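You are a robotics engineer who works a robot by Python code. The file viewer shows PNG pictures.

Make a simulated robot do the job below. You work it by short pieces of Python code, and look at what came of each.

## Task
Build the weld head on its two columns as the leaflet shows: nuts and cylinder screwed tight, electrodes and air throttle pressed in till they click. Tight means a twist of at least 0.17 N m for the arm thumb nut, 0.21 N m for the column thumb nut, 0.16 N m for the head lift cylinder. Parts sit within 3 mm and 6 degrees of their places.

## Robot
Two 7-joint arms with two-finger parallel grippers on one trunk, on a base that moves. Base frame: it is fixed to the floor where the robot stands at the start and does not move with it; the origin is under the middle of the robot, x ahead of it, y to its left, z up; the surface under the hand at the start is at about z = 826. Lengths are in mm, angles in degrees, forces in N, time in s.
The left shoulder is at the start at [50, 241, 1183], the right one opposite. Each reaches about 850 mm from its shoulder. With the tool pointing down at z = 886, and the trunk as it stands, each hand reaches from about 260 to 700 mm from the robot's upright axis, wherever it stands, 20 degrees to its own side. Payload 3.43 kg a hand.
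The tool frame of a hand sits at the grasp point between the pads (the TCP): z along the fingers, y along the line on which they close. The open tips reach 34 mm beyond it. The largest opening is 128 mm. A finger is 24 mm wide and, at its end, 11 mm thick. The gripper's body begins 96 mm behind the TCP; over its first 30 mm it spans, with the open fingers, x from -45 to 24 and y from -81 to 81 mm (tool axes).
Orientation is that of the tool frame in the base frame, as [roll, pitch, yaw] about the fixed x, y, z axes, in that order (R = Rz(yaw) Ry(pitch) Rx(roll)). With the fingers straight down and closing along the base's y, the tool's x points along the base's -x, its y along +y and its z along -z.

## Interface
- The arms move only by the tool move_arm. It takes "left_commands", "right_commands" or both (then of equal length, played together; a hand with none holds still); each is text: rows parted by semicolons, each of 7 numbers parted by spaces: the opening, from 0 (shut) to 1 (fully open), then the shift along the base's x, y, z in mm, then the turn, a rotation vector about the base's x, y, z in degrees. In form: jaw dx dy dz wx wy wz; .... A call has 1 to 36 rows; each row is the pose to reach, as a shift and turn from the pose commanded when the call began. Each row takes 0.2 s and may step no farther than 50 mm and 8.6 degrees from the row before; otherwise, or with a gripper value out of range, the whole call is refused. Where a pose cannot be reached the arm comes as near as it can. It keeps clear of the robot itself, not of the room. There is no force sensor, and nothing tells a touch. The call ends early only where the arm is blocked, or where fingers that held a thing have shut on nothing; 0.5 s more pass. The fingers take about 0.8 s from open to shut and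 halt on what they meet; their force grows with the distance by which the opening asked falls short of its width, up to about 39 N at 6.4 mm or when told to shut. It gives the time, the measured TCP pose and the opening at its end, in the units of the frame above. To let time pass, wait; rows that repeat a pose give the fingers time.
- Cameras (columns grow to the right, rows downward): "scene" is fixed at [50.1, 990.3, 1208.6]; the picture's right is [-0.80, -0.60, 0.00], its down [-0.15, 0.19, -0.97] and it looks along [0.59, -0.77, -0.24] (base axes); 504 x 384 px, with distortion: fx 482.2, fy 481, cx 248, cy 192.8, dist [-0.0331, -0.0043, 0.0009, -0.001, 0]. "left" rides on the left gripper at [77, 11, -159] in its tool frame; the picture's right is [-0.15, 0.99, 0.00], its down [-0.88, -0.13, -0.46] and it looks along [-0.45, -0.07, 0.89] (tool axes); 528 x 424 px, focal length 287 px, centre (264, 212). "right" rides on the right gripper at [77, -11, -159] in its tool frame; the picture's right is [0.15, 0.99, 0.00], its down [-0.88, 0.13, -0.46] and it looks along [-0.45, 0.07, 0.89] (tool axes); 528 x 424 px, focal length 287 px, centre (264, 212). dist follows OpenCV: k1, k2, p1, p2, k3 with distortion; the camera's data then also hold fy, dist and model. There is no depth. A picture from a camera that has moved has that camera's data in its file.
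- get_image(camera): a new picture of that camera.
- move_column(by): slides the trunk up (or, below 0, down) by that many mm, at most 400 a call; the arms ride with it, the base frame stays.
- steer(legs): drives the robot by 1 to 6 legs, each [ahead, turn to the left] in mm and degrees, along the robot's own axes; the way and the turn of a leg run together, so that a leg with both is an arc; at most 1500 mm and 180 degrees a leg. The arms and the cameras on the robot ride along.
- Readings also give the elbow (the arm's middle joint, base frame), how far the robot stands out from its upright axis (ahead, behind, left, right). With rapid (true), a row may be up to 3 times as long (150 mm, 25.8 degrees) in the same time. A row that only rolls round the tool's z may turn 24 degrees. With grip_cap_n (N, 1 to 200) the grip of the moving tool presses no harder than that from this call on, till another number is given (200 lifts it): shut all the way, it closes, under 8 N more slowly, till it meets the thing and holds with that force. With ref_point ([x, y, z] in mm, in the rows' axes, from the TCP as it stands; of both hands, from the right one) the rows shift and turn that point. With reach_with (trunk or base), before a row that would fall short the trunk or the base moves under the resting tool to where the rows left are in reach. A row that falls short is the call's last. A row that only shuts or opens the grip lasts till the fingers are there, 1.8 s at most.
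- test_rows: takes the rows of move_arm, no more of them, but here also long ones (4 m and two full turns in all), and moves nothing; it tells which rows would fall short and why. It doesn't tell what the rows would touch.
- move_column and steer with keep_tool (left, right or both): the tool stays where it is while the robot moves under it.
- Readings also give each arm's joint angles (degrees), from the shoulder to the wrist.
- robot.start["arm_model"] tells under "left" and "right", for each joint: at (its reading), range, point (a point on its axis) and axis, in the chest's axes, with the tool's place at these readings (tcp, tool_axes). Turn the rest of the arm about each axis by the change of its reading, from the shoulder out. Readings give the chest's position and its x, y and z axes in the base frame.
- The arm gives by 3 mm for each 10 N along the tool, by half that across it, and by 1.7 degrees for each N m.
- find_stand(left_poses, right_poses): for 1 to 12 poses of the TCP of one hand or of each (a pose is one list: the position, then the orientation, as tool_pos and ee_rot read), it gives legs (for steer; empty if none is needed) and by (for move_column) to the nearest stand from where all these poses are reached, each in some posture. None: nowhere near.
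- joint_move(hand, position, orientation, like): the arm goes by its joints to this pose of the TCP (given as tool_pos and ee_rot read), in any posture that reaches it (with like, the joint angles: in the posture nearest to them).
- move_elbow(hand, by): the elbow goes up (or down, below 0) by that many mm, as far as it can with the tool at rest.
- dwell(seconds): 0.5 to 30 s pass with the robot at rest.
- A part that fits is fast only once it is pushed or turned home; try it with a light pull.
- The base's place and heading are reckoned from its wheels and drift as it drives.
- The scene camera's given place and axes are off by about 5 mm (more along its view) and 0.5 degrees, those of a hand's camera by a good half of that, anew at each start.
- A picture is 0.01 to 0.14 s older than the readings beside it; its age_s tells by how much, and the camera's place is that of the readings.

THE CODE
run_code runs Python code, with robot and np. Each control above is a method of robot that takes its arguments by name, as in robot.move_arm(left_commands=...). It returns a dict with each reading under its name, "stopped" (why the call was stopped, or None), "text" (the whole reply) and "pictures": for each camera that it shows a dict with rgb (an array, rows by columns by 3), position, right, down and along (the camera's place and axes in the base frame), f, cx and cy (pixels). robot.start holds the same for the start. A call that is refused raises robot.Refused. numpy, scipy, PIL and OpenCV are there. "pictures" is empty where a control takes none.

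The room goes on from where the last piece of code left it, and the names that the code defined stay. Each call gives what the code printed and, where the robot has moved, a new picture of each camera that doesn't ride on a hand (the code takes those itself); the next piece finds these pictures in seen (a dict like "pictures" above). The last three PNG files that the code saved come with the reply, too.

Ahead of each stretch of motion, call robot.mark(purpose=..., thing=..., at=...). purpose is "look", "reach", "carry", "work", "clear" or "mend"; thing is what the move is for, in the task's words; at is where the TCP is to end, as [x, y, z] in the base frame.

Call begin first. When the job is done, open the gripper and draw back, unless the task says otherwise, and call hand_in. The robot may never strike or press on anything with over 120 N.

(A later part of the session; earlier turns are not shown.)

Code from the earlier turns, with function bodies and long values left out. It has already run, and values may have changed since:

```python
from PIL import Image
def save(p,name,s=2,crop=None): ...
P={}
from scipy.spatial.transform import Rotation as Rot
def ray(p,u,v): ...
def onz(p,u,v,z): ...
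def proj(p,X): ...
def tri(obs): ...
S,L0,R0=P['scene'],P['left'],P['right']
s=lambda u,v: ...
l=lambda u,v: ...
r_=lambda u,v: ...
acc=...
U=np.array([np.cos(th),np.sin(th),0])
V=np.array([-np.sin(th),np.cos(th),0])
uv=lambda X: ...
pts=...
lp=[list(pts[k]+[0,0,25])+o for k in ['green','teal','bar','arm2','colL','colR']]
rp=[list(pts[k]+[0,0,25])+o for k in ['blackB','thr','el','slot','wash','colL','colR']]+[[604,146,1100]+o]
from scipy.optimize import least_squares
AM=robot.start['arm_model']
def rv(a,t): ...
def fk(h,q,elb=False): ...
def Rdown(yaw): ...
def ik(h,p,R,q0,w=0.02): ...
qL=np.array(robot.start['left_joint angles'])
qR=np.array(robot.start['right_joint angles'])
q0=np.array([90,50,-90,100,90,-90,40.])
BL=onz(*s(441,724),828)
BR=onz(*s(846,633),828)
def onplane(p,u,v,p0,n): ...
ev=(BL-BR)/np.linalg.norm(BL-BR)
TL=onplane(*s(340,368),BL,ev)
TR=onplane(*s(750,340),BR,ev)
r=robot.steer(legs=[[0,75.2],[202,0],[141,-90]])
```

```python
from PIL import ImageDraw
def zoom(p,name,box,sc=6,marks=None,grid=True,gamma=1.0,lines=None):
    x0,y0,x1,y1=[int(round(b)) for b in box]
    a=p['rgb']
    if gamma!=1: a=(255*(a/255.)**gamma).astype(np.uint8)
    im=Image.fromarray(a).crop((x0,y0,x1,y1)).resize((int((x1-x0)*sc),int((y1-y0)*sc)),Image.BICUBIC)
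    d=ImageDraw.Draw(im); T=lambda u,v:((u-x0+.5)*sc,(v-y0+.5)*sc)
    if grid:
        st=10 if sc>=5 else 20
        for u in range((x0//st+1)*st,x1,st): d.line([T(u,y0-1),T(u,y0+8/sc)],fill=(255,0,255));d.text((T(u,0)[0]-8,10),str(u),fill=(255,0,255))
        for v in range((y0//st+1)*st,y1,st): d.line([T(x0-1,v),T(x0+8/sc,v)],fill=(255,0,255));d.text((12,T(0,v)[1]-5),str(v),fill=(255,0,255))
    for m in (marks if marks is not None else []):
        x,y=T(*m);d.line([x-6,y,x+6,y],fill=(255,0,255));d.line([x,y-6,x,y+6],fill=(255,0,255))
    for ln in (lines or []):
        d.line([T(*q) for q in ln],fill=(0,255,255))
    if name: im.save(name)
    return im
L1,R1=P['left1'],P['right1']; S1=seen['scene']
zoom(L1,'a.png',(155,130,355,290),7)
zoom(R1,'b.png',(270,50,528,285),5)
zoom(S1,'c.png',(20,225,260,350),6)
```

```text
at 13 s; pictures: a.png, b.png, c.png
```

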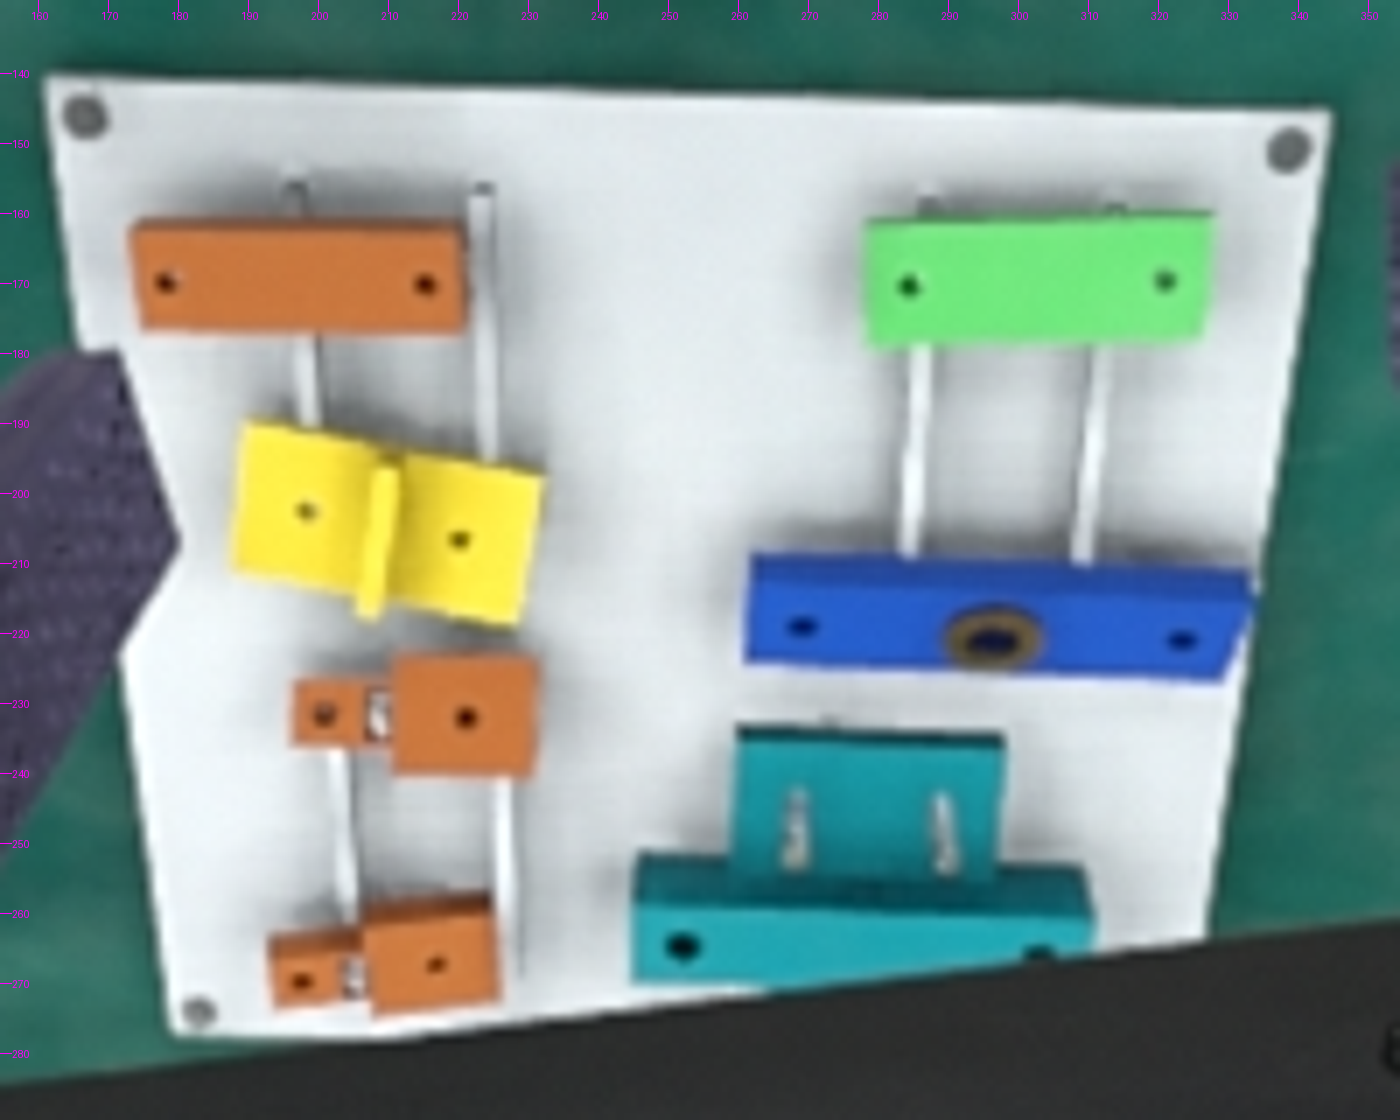

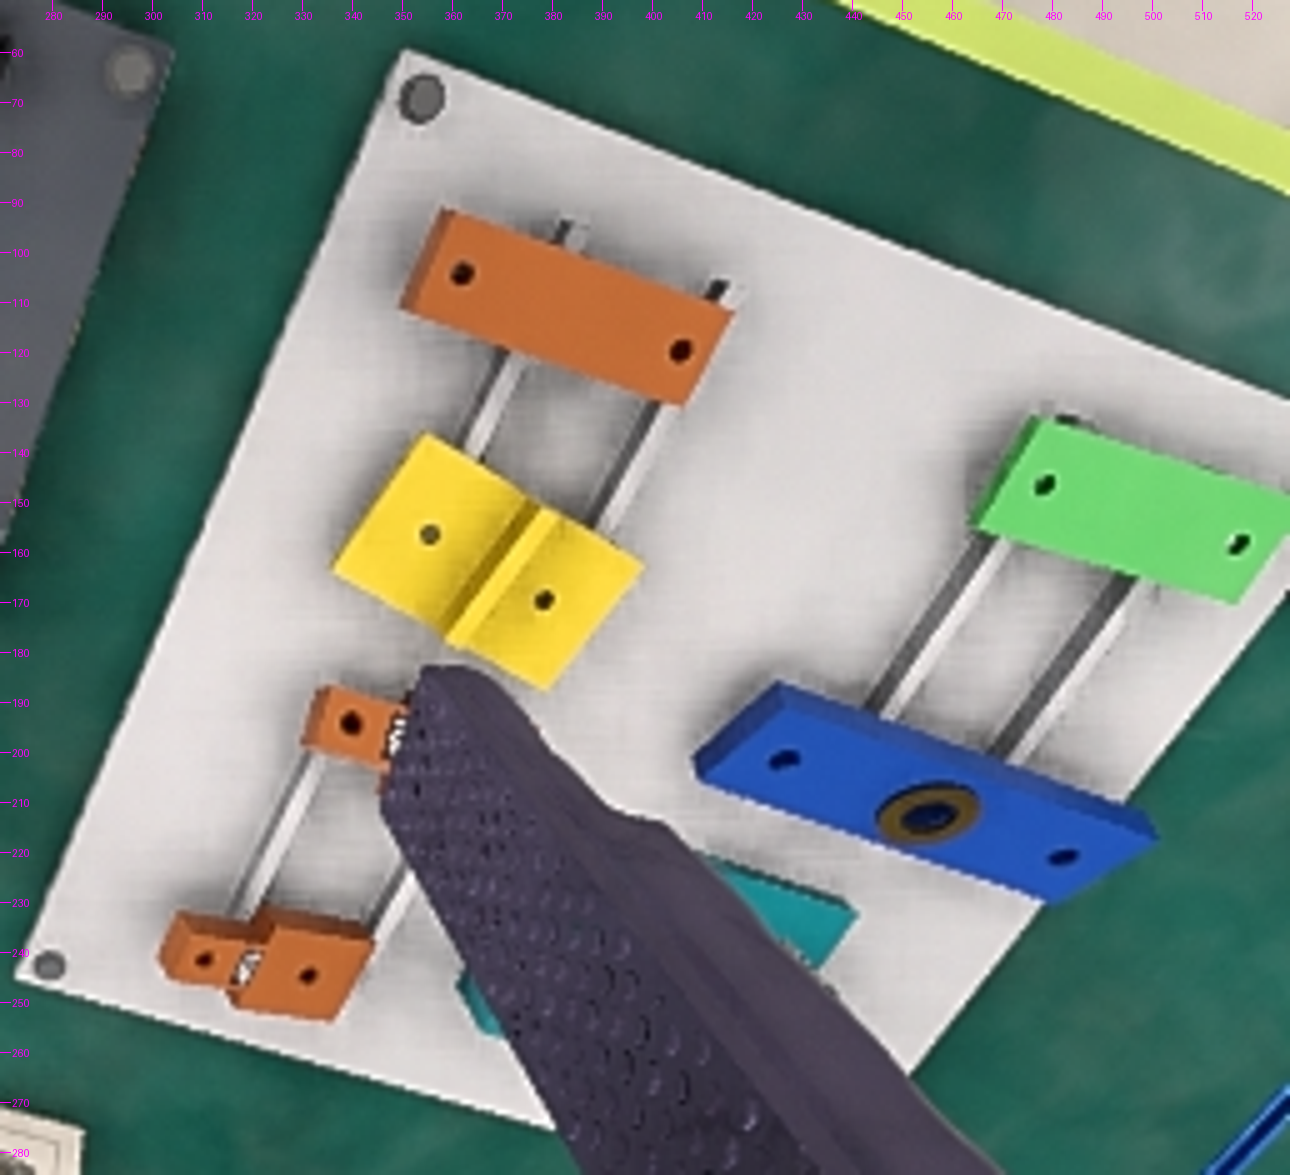

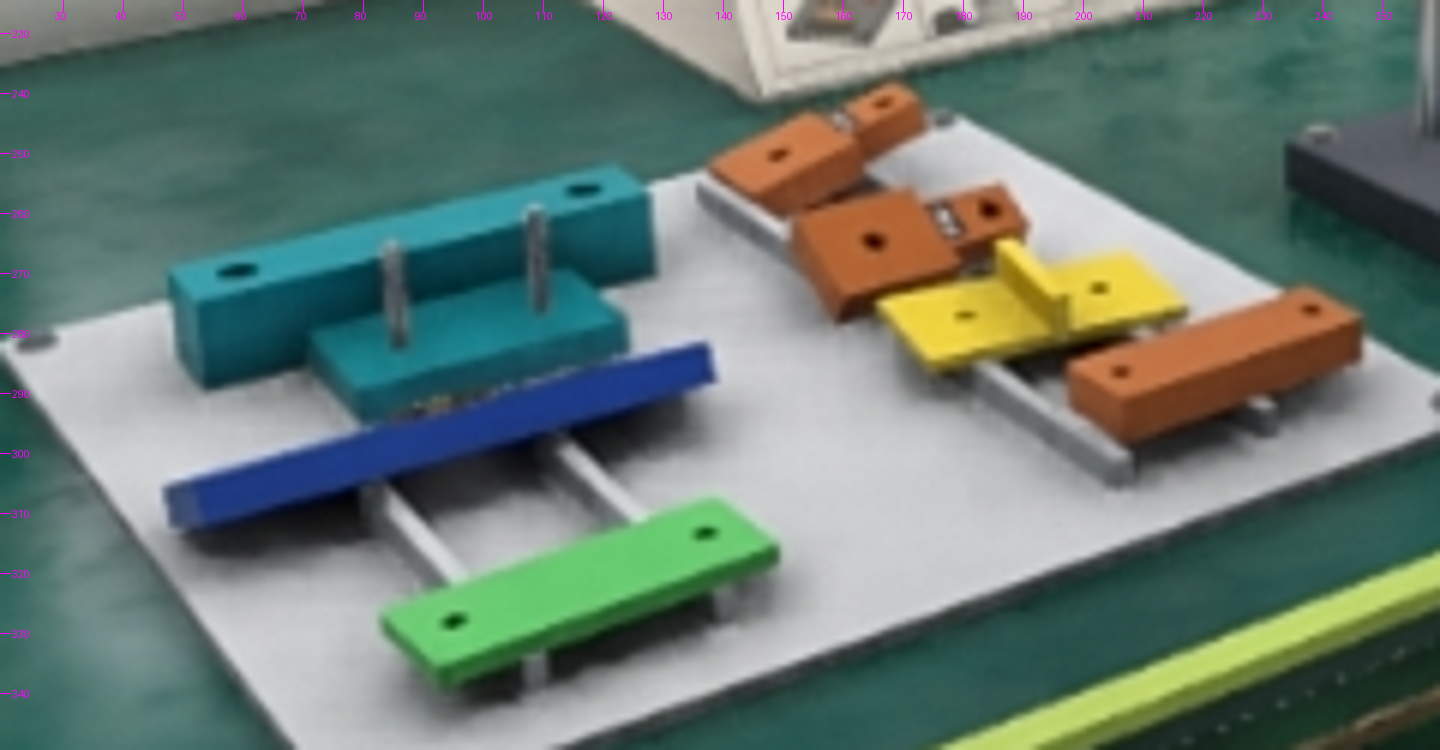

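```python
robot.mark(purpose='reach',thing='stand square to the weld head base',at=[563,151,1113])
r=robot.steer(legs=[[0,-10.3]])
print(r['text'])
VW={}
def snap(h,name):
    r=robot.get_image(camera=h);p=r['pictures'][h];p['cam']=h
    p['rd']={k:v for k,v in r.items() if k not in('pictures','text')}
    VW[name]=p;return p
for c in ['left','right']:
    p=snap(c,c[0].upper()+'2');save(p,c+'.png',2.5)
print(p['rd'],p['position'],p['right'])
```

```text
time: 14.1
left_tool_pos: [522.0, 473.3, 1193.4]
left_ee_rot: [180.0, 0.0, 165.4]
left_finger_gap: 127.8
left_joint angles: [-4.8, 127.8, 35.1, 112.8, 135.8, -96.8, 39.5]
left_elbow: [335.7, 705.8, 1378.6]
right_tool_pos: [561.0, 150.1, 1112.4]
right_ee_rot: [179.9, 0.0, 165.3]
right_finger_gap: 128.2
right_joint angles: [105.8, 10.0, -80.2, 81.8, -76.0, 104.3, -105.1]
right_elbow: [402.7, -89.9, 1271.1]
trunk travel left (down, up): [-354.0, 47.0]
robot x, y, heading: [134.6, 262.0, -14.5]
stands out: [485.0, 280.0, 554.0, 338.0]
chest position: [135.1, 262.0, 1182.8]
chest axes: [[0.9677, -0.2523, -0.0001], [0.2523, 0.9677, 0.0003], [0.0, -0.0003, 1.0]]
{'stopped': None, 'taken': ''} [ 483.4  159.7 1271.6] [0.11 0.99 0.  ]
at 14 s; pictures: scene, left.png, right.png
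```

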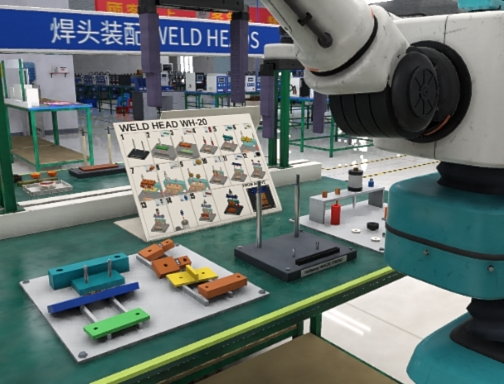

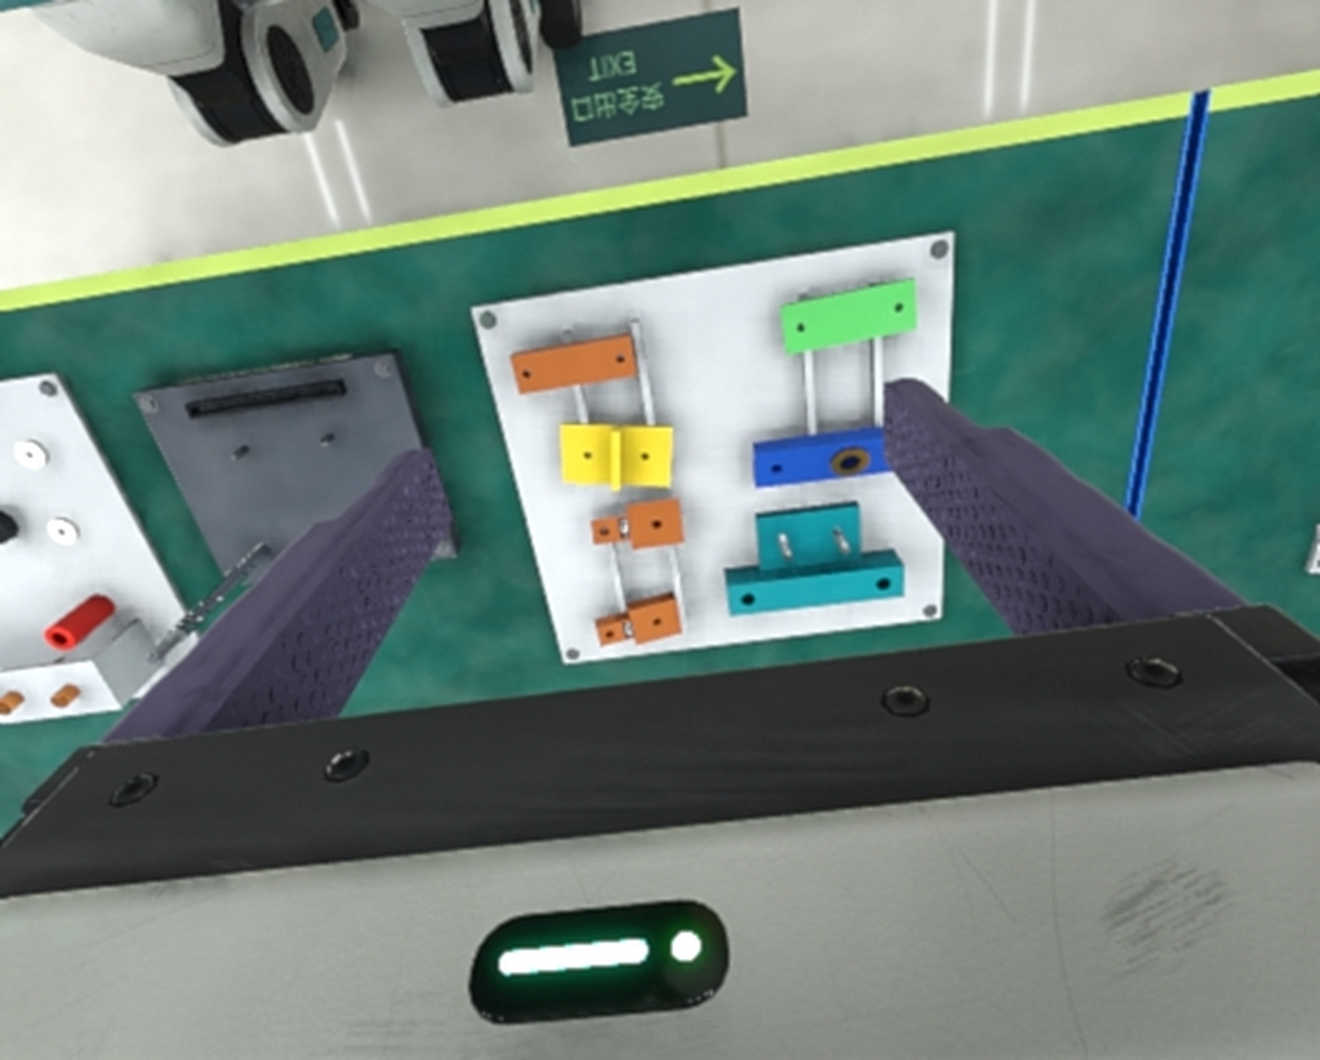

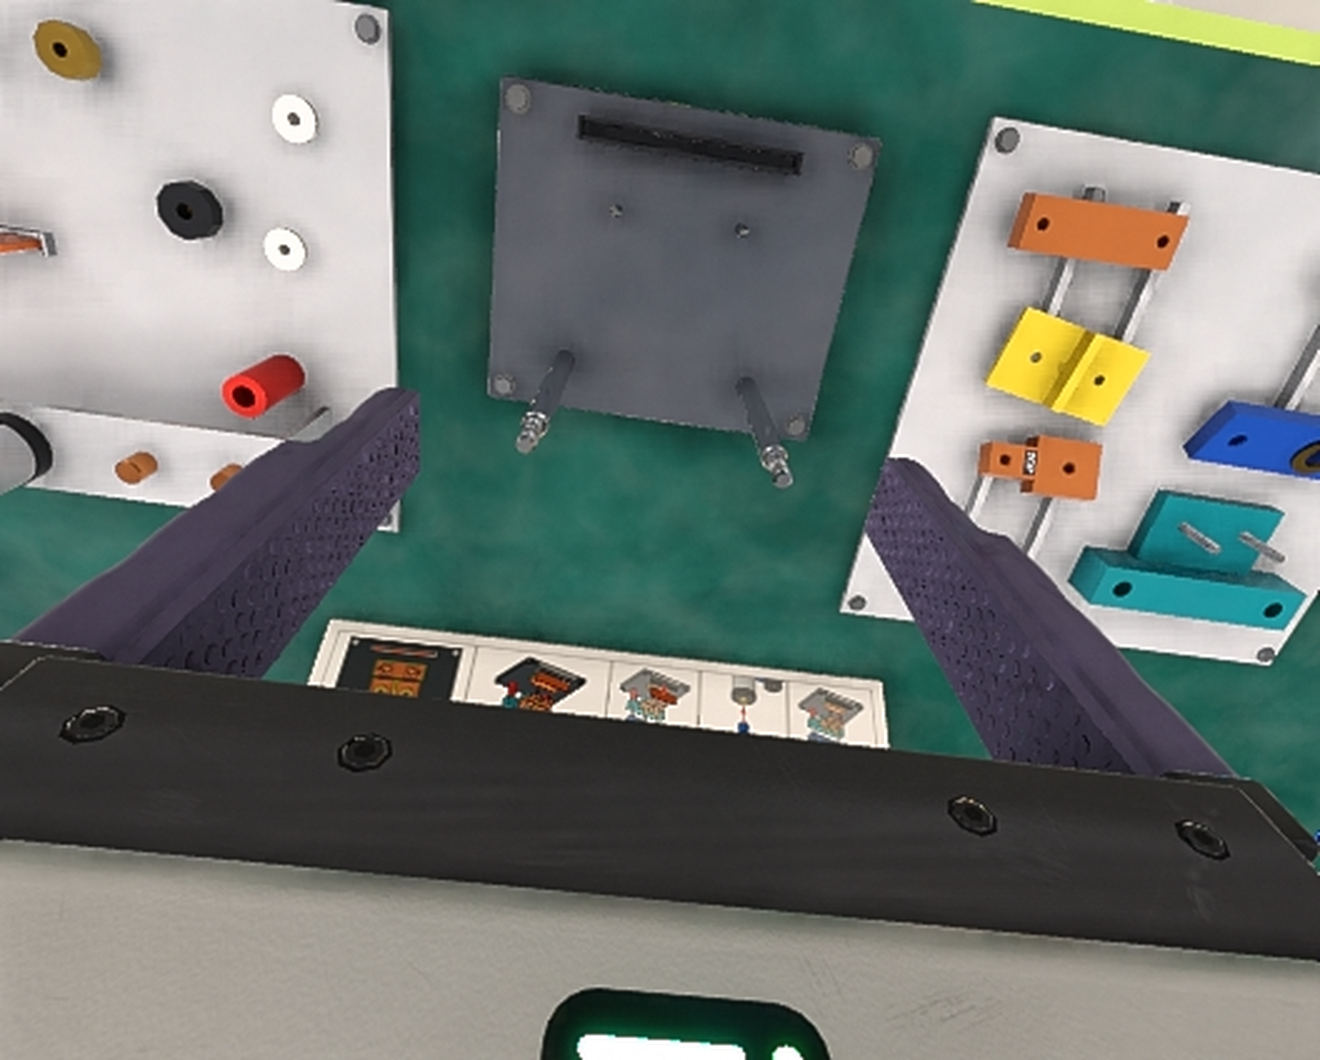

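```python
WB=np.array([U,V,[0,0,1.]])   # base -> bench axes
ST={};CMD={};JAW={'left':1.0,'right':1.0}
def upd(r):
    for h in('left','right'):
        ST[h]=(WB@np.array(r[h+'_tool_pos']),WB@Rot.from_euler('xyz',r[h+'_ee_rot'],degrees=True).as_matrix())
        ST[h+'q']=np.array(r[h+'_joint angles']);ST[h+'g']=r[h+'_finger_gap']
    ST['r']=r
def sync(h): CMD[h]=(ST[h][0].copy(),ST[h][1].copy())
upd(r);sync('left');sync('right')
def ang(R):
    e=Rot.from_matrix(R@np.diag([-1.,1,-1])).as_euler('zyx',degrees=True);return e  # yaw, about v, about u
def show(h):
    r=ST['r'];print(h,'t',r['time'],'pos',ST[h][0].round(2),'ang',ang(ST[h][1]).round(2),'gap',ST[h+'g'],'meas-cmd',(ST[h][0]-CMD[h][0]).round(2),np.degrees(Rot.from_matrix(ST[h][1]@CMD[h][1].T).as_rotvec()).round(2),'q',ST[h+'q'].round(0),'chest z',r['chest position'][2],'stop',r['stopped'])
def mark(purpose,thing,p): robot.mark(purpose=purpose,thing=thing,at=[round(float(x),1) for x in WB.T@np.array(p,float)])
def path(h,wps,step=40,astep=7.5,blend=30,ease=True):
    # wps: (pos,R[,jaw]); returns a list of (pos,R,jaw) rows along a rounded polyline
    ps=[CMD[h][0]];Rs=[CMD[h][1]];js=[JAW[h]]
    for w in wps:
        ps.append(np.array(w[0],float));Rs.append(Rs[-1] if len(w)<2 or w[1] is None else w[1]);js.append(w[2]/128. if len(w)>2 and w[2] is not None else js[-1])
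    Ls=[max(np.linalg.norm(ps[i+1]-ps[i]),np.degrees(Rot.from_matrix(Rs[i+1]@Rs[i].T).magnitude())*step/astep,1e-3) for i in range(len(wps))]
    c=np.r_[0,np.cumsum(Ls)]
    qs=[Rot.from_matrix(R).as_quat() for R in Rs]
    for i in range(1,len(qs)):
        if qs[i]@qs[i-1]<0: qs[i]=-qs[i]
    X=np.c_[np.array(ps),np.array(qs),js]
    lin=lambda s_:np.array([np.interp(s_,c,X[:,k]) for k in range(8)])
    def at(s_):
        for i in range(1,len(wps)):
            b=min(blend,Ls[i-1]/2,Ls[i]/2)
            if abs(s_-c[i])<b:
                t=(s_-c[i]+b)/(2*b);return (1-t)**2*lin(c[i]-b)+2*t*(1-t)*X[i]+t*t*lin(c[i]+b)
        return lin(s_)
    n=1
    while True:
        w=np.array([min(1,(i+1)/2.5,(n-i)/3.) if ease else 1. for i in range(n)])
        if w.sum()*step>=c[-1]: break
        n+=1
    out=[]
    for s_ in np.cumsum(w)/w.sum()*c[-1]:
        x=at(s_);out.append((x[:3],Rot.from_quat(x[3:7]).as_matrix(),x[7]))
    return out
def rowtxt(h,rows):
    p0,R0=CMD[h]
    return '; '.join('%.4f '%min(1,max(0,j))+' '.join('%.3f'%x for x in np.r_[WB.T@(p-p0),WB.T@np.degrees(Rot.from_matrix(R@R0.T).as_rotvec())]) for p,R,j in rows)
def play(rows,quiet=False,**kw):
    n=max(len(v) for v in rows.values())
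    rows={h:v+[v[-1]]*(n-len(v)) for h,v in rows.items()}
    for a in range(0,n,36):
        r=robot.move_arm(**{h+'_commands':rowtxt(h,v[a:a+36]) for h,v in rows.items()},**kw);upd(r)
        for h,v in rows.items():
            e=v[a:a+36][-1];CMD[h]=(e[0].copy(),e[1].copy());JAW[h]=e[2]
        if r['stopped'] or 'short' in r['text']:
            print(r['text'].split('chest axes')[1])
            for h in rows: show(h)
            if 'commanded pose is now' in r['text']:
                for h in rows: sync(h)
            return r
    if not quiet:
        for h in rows: show(h)
    return r
def go(h,*wps,step=40,astep=7.5,blend=30,ease=True,**kw): return play({h:path(h,wps,step,astep,blend,ease)},**kw)
def test(h,*wps,**k): print(robot.test_rows(**{h+'_commands':rowtxt(h,path(h,wps,**k))})['text'])
def Rt(yaw=0,fwd=0,side=0): return rv([0,0,1],np.radians(yaw))@rv([1,0,0],np.radians(side))@rv([0,1,0],-np.radians(fwd))@np.diag([-1.,1,-1])
def toW(p):
    q=dict(p)
    for k in('position','right','down','along'): q[k]=WB@np.array(p[k],float)
    return q
def snap(h,name,n=3):
    ps=[robot.get_image(camera=h)['pictures'][h] for i in range(n)]
    p=toW(ps[-1]);p['rgb']=np.mean([q['rgb'].astype(float) for q in ps],0).round().astype(np.uint8);p['cam']=h
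    if h!='scene': p['tool']=ST[h];p['gap']=ST[h+'g']
    p['name']=name;VW[name]=p;return p
snap('left','L2');snap('right','R2');snap('scene','S2')
for n_,p,h in[('L1',L1,'left'),('R1',R1,'right'),('L0',L0,'left'),('R0',R0,'right'),('S0',dict(S,rgb=acc),'scene')]: VW[n_]=dict(toW(p),cam=h,name=n_)
show('right');show('left')
test('right',([760,275,1075],Rt(0,30)),([790,275,1135],Rt(0,50)))
mark('look','leaflet',[760,275,1075])
go('right',([760,275,1075],Rt(0,30)))
p=snap('right','Rl1');Image.fromarray(p['rgb'][:290][::-1,::-1]).resize((528*3,290*3),Image.LANCZOS).save('a.png')
```

```text
right t 14.1 pos [ 505.55  285.78 1112.4 ] ang [-0.2 -0.   0.1] gap 128.2 meas-cmd [0. 0. 0.] [0. 0. 0.] q [ 106.   10.  -80.   82.  -76.  104. -105.] chest z 1182.8 stop None
left t 14.1 pos [ 386.87  588.92 1193.4 ] ang [-0.1  0.   0. ] gap 127.8 meas-cmd [0. 0. 0.] [0. 0. 0.] q [ -5. 128.  35. 113. 136. -97.  40.] chest z 1182.8 stop None
every row is in reach
right t 16.4 pos [ 759.4   275.93 1075.7 ] ang [ -0.23 -29.9   -0.46] gap 128.2 meas-cmd [-0.6   0.93  0.7 ] [-0.35  0.1  -0.2 ] q [ 102.   -3.  -94.   42. -100.   75. -133.] chest z 1183.3 stop None
at 16 s; pictures: scene, a.png
```

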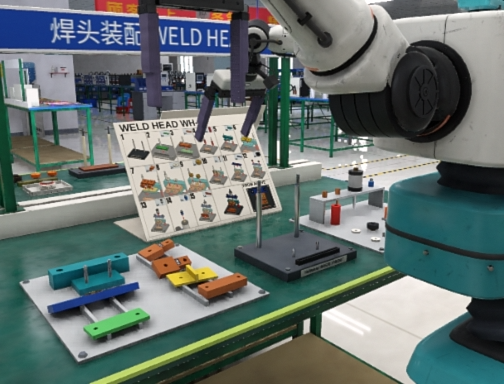

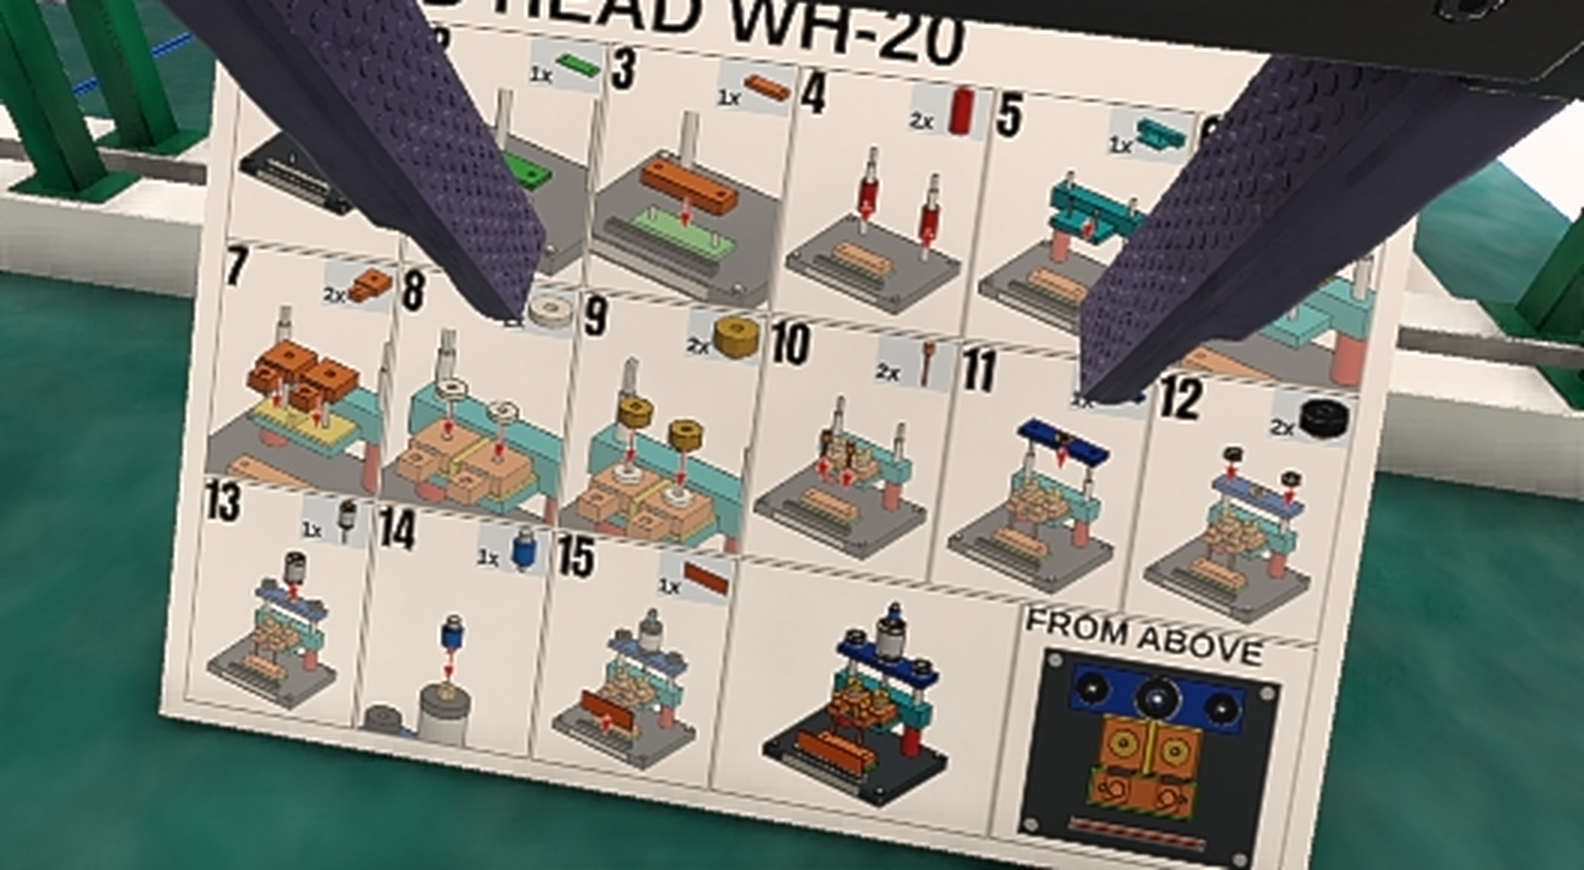

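```python
im=Image.fromarray(VW['Rl1']['rgb'][:290][::-1,::-1])
im.crop((62,78,262,195)).resize((1600,936),Image.BICUBIC).save('a.png')
im.crop((240,180,440,290)).resize((1600,880),Image.BICUBIC).save('b.png')
im.crop((245,100,460,212)).resize((1612,840),Image.BICUBIC).save('c.png')
```

```text
at 16 s; pictures: a.png, b.png, c.png
```

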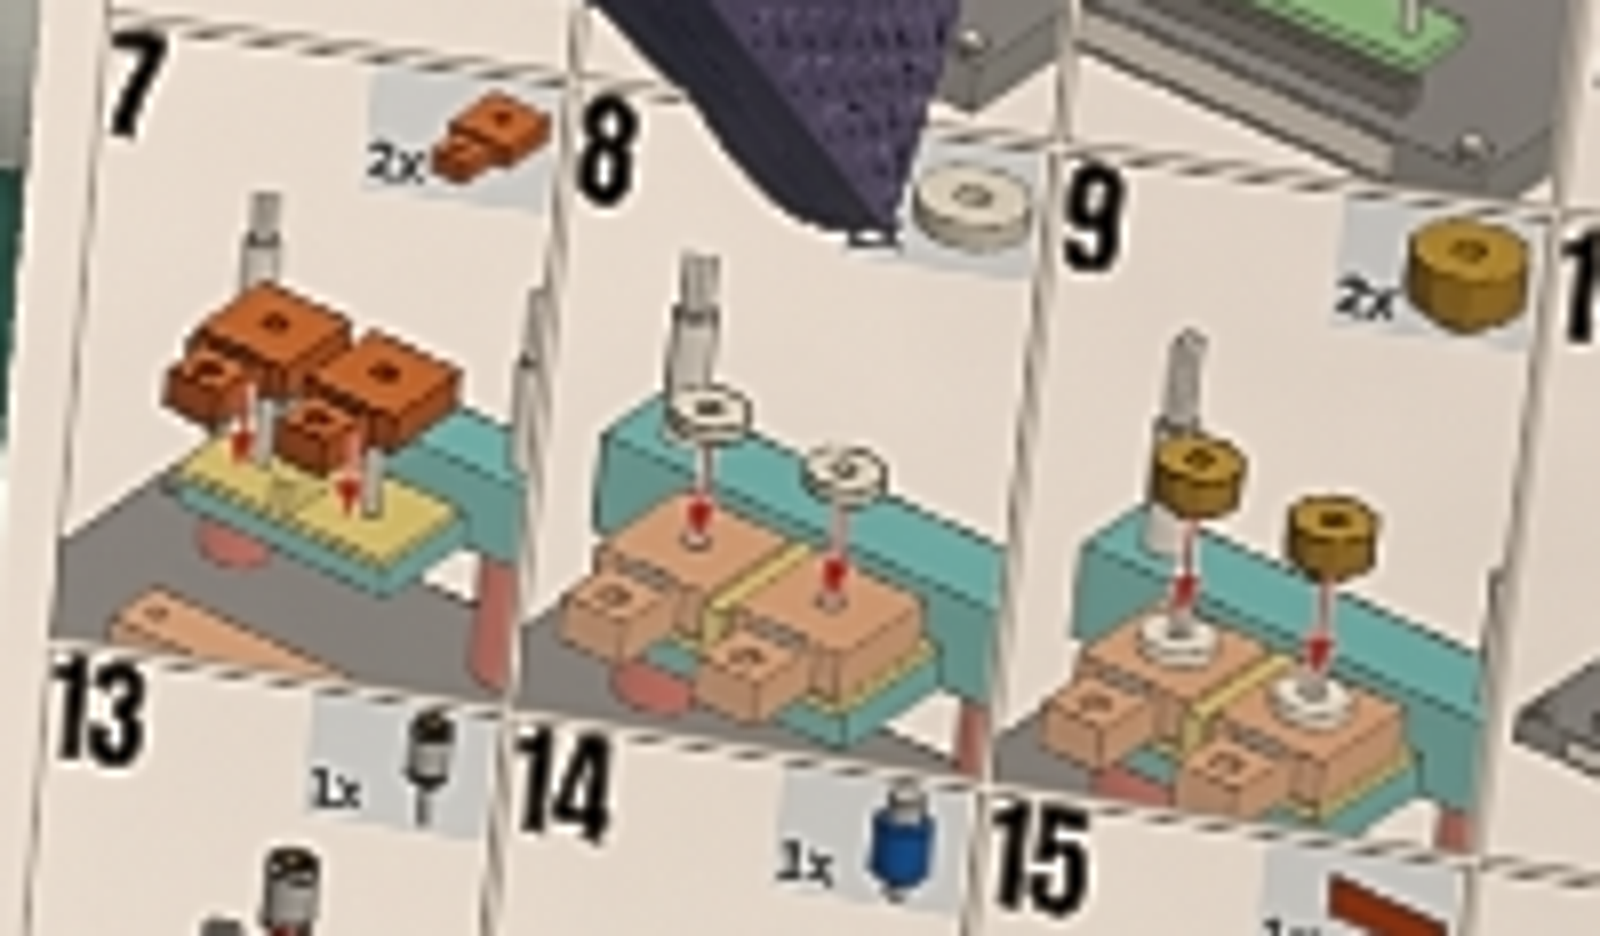

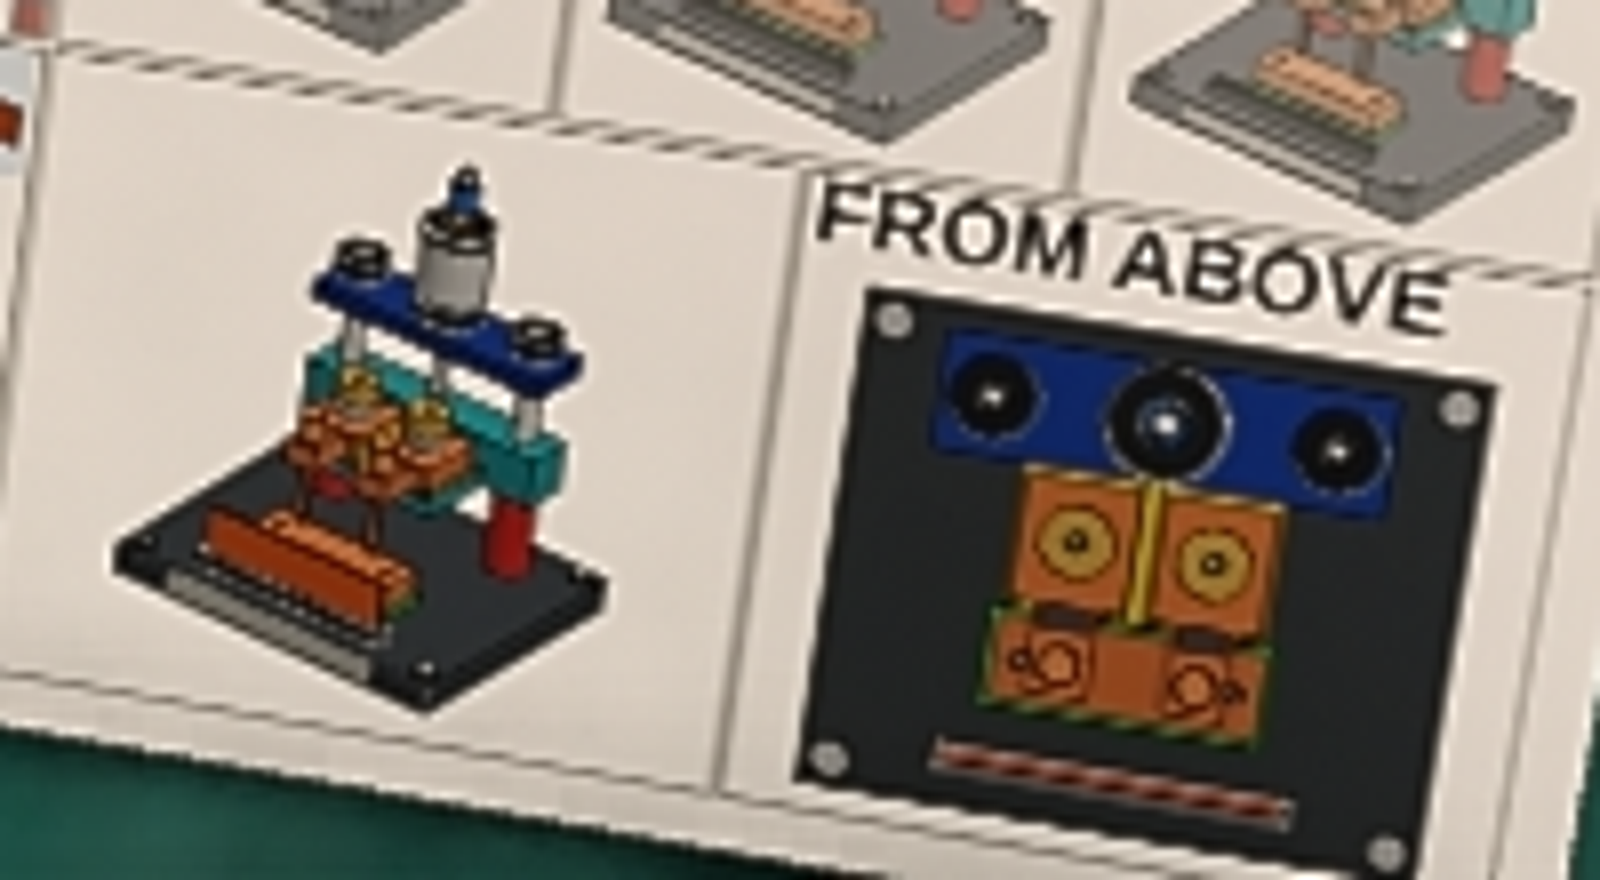

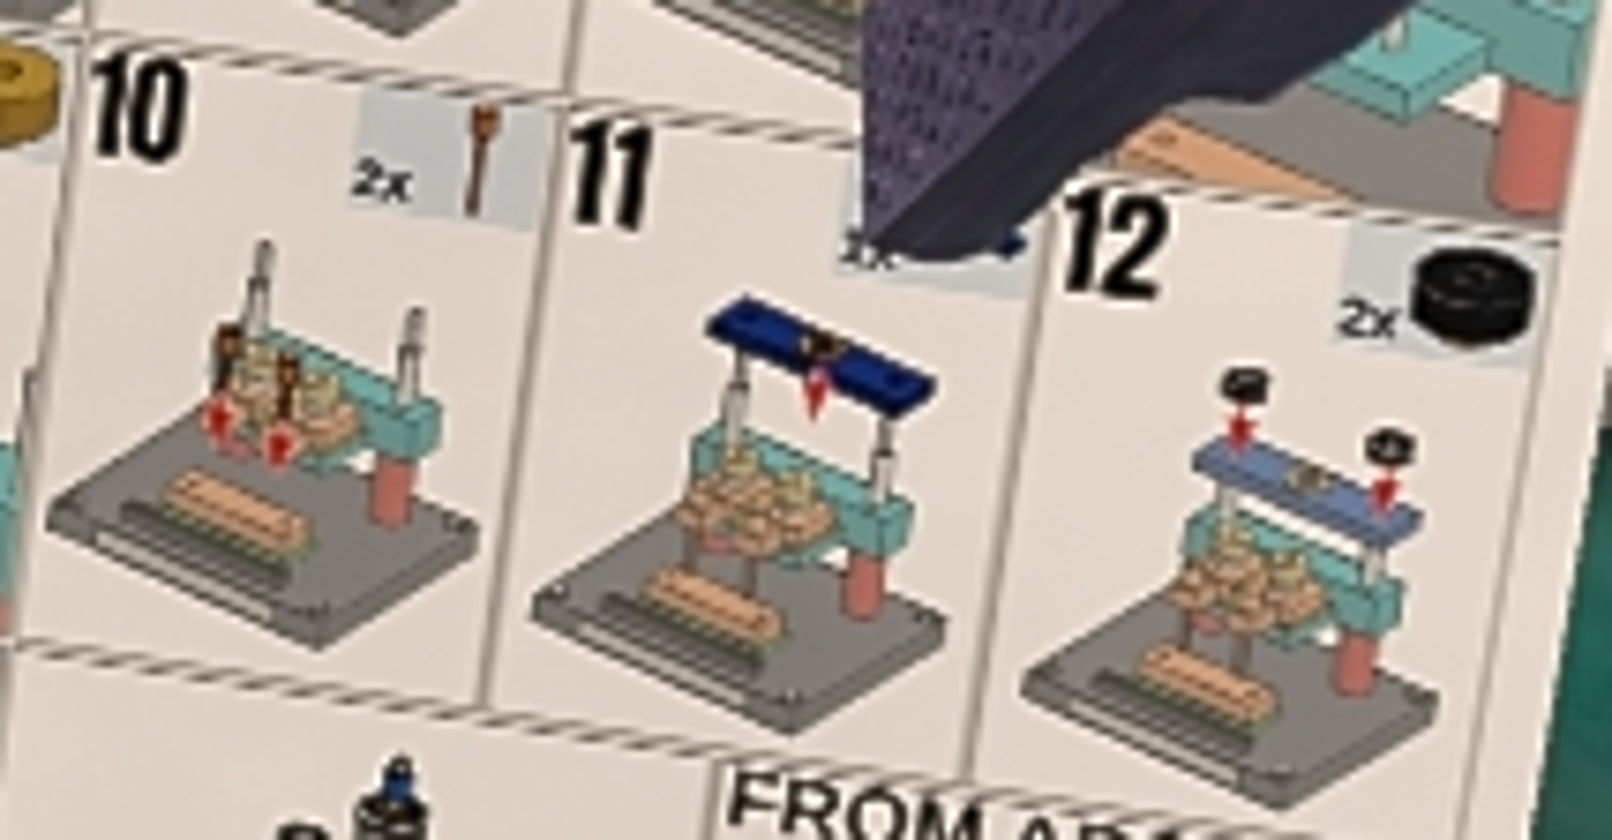

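```python
def chest():
    r=ST['r'];return WB@np.array(r['chest position']),WB@np.array(r['chest axes']).T
def ikW(h,p,R,q0=None):
    c,Rc=chest();return ik(h,Rc.T@(np.array(p,float)-c),Rc.T@R,ST[h+'q'] if q0 is None else np.array(q0,float))
qg,e=ikW('left',[445,715,960],Rt(-3),[95,75,-92,112,90,-90,30]);print(qg,e)
c,Rc=chest()
for t in np.linspace(0,1,6):
    a,B,el=fk('left',ST['leftq']*(1-t)+qg*t,True);print((Rc@a+c).round(0),ang(Rc@B).round(0),(Rc@el+c).round(0))
print(ikW('right',[550,40,1000],Rt(30)))
mark('reach','red column sleeve',[550,40,1000])
go('right',([640,170,1090],Rt(12,12)),([550,40,1000],Rt(30)),blend=80)
mark('reach','green insulating plate',[445,715,960])
r=robot.joint_move(hand='left',position=[float(x) for x in WB.T@[445,715,960]],orientation=[float(x) for x in Rot.from_matrix(WB.T@Rt(-3)).as_euler('xyz',degrees=True)],like=[float(x) for x in qg])
upd(r);CMD['left']=(np.array([445,715,960.]),Rt(-3));show('left');show('right')
save(snap('left','L3'),'a.png',2.5);save(snap('right','R3'),'b.png',2.5)
```

```text
[ 95.  84. -93. 111.  91. -92.  24.] 0.0
[ 387.  588. 1194.] [-0. -0. -0.] [ 149.  766. 1380.]
[ 386.  681. 1170.] [12. -4. -2.] [  95.  798. 1337.]
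[ 382.  735. 1115.] [17. -6. -6.] [  73.  821. 1278.]
[ 393.  746. 1049.] [15. -4. -9.] [  85.  835. 1224.]
[416. 730. 993.] [ 7. -2. -7.] [ 122.  839. 1190.]
[444. 717. 960.] [-3.  0.  0.] [ 168.  835. 1187.]
(array([ 101.,   48.,  -96.,   96.,  -82.,   92., -162.]), 0.0)
right t 19.1 pos [ 549.05   41.29 1000.1 ] ang [30.1  -0.05 -0.09] gap 128.2 meas-cmd [-0.95  1.29  0.1 ] [-0.09 -0.05  0.1 ] q [  99.   48.  -93.   96.  -84.   93. -162.] chest z 1182.9 stop None
left t 22.9 pos [445.24 715.88 960.3 ] ang [-2.8 -0.   0.1] gap 127.8 meas-cmd [0.24 0.88 0.3 ] [ 0.1  -0.01  0.2 ] q [ 66.  83. -62. 111.  89. -95.  25.] chest z 1184.1 stop None
right t 22.9 pos [ 549.27   41.24 1000.  ] ang [30.   -0.05 -0.09] gap 128.2 meas-cmd [-0.73  1.24  0.  ] [-0.09 -0.05  0.  ] q [  99.   48.  -93.   96.  -84.   93. -162.] chest z 1184.1 stop None
at 23 s; pictures: scene, a.png, b.png
```

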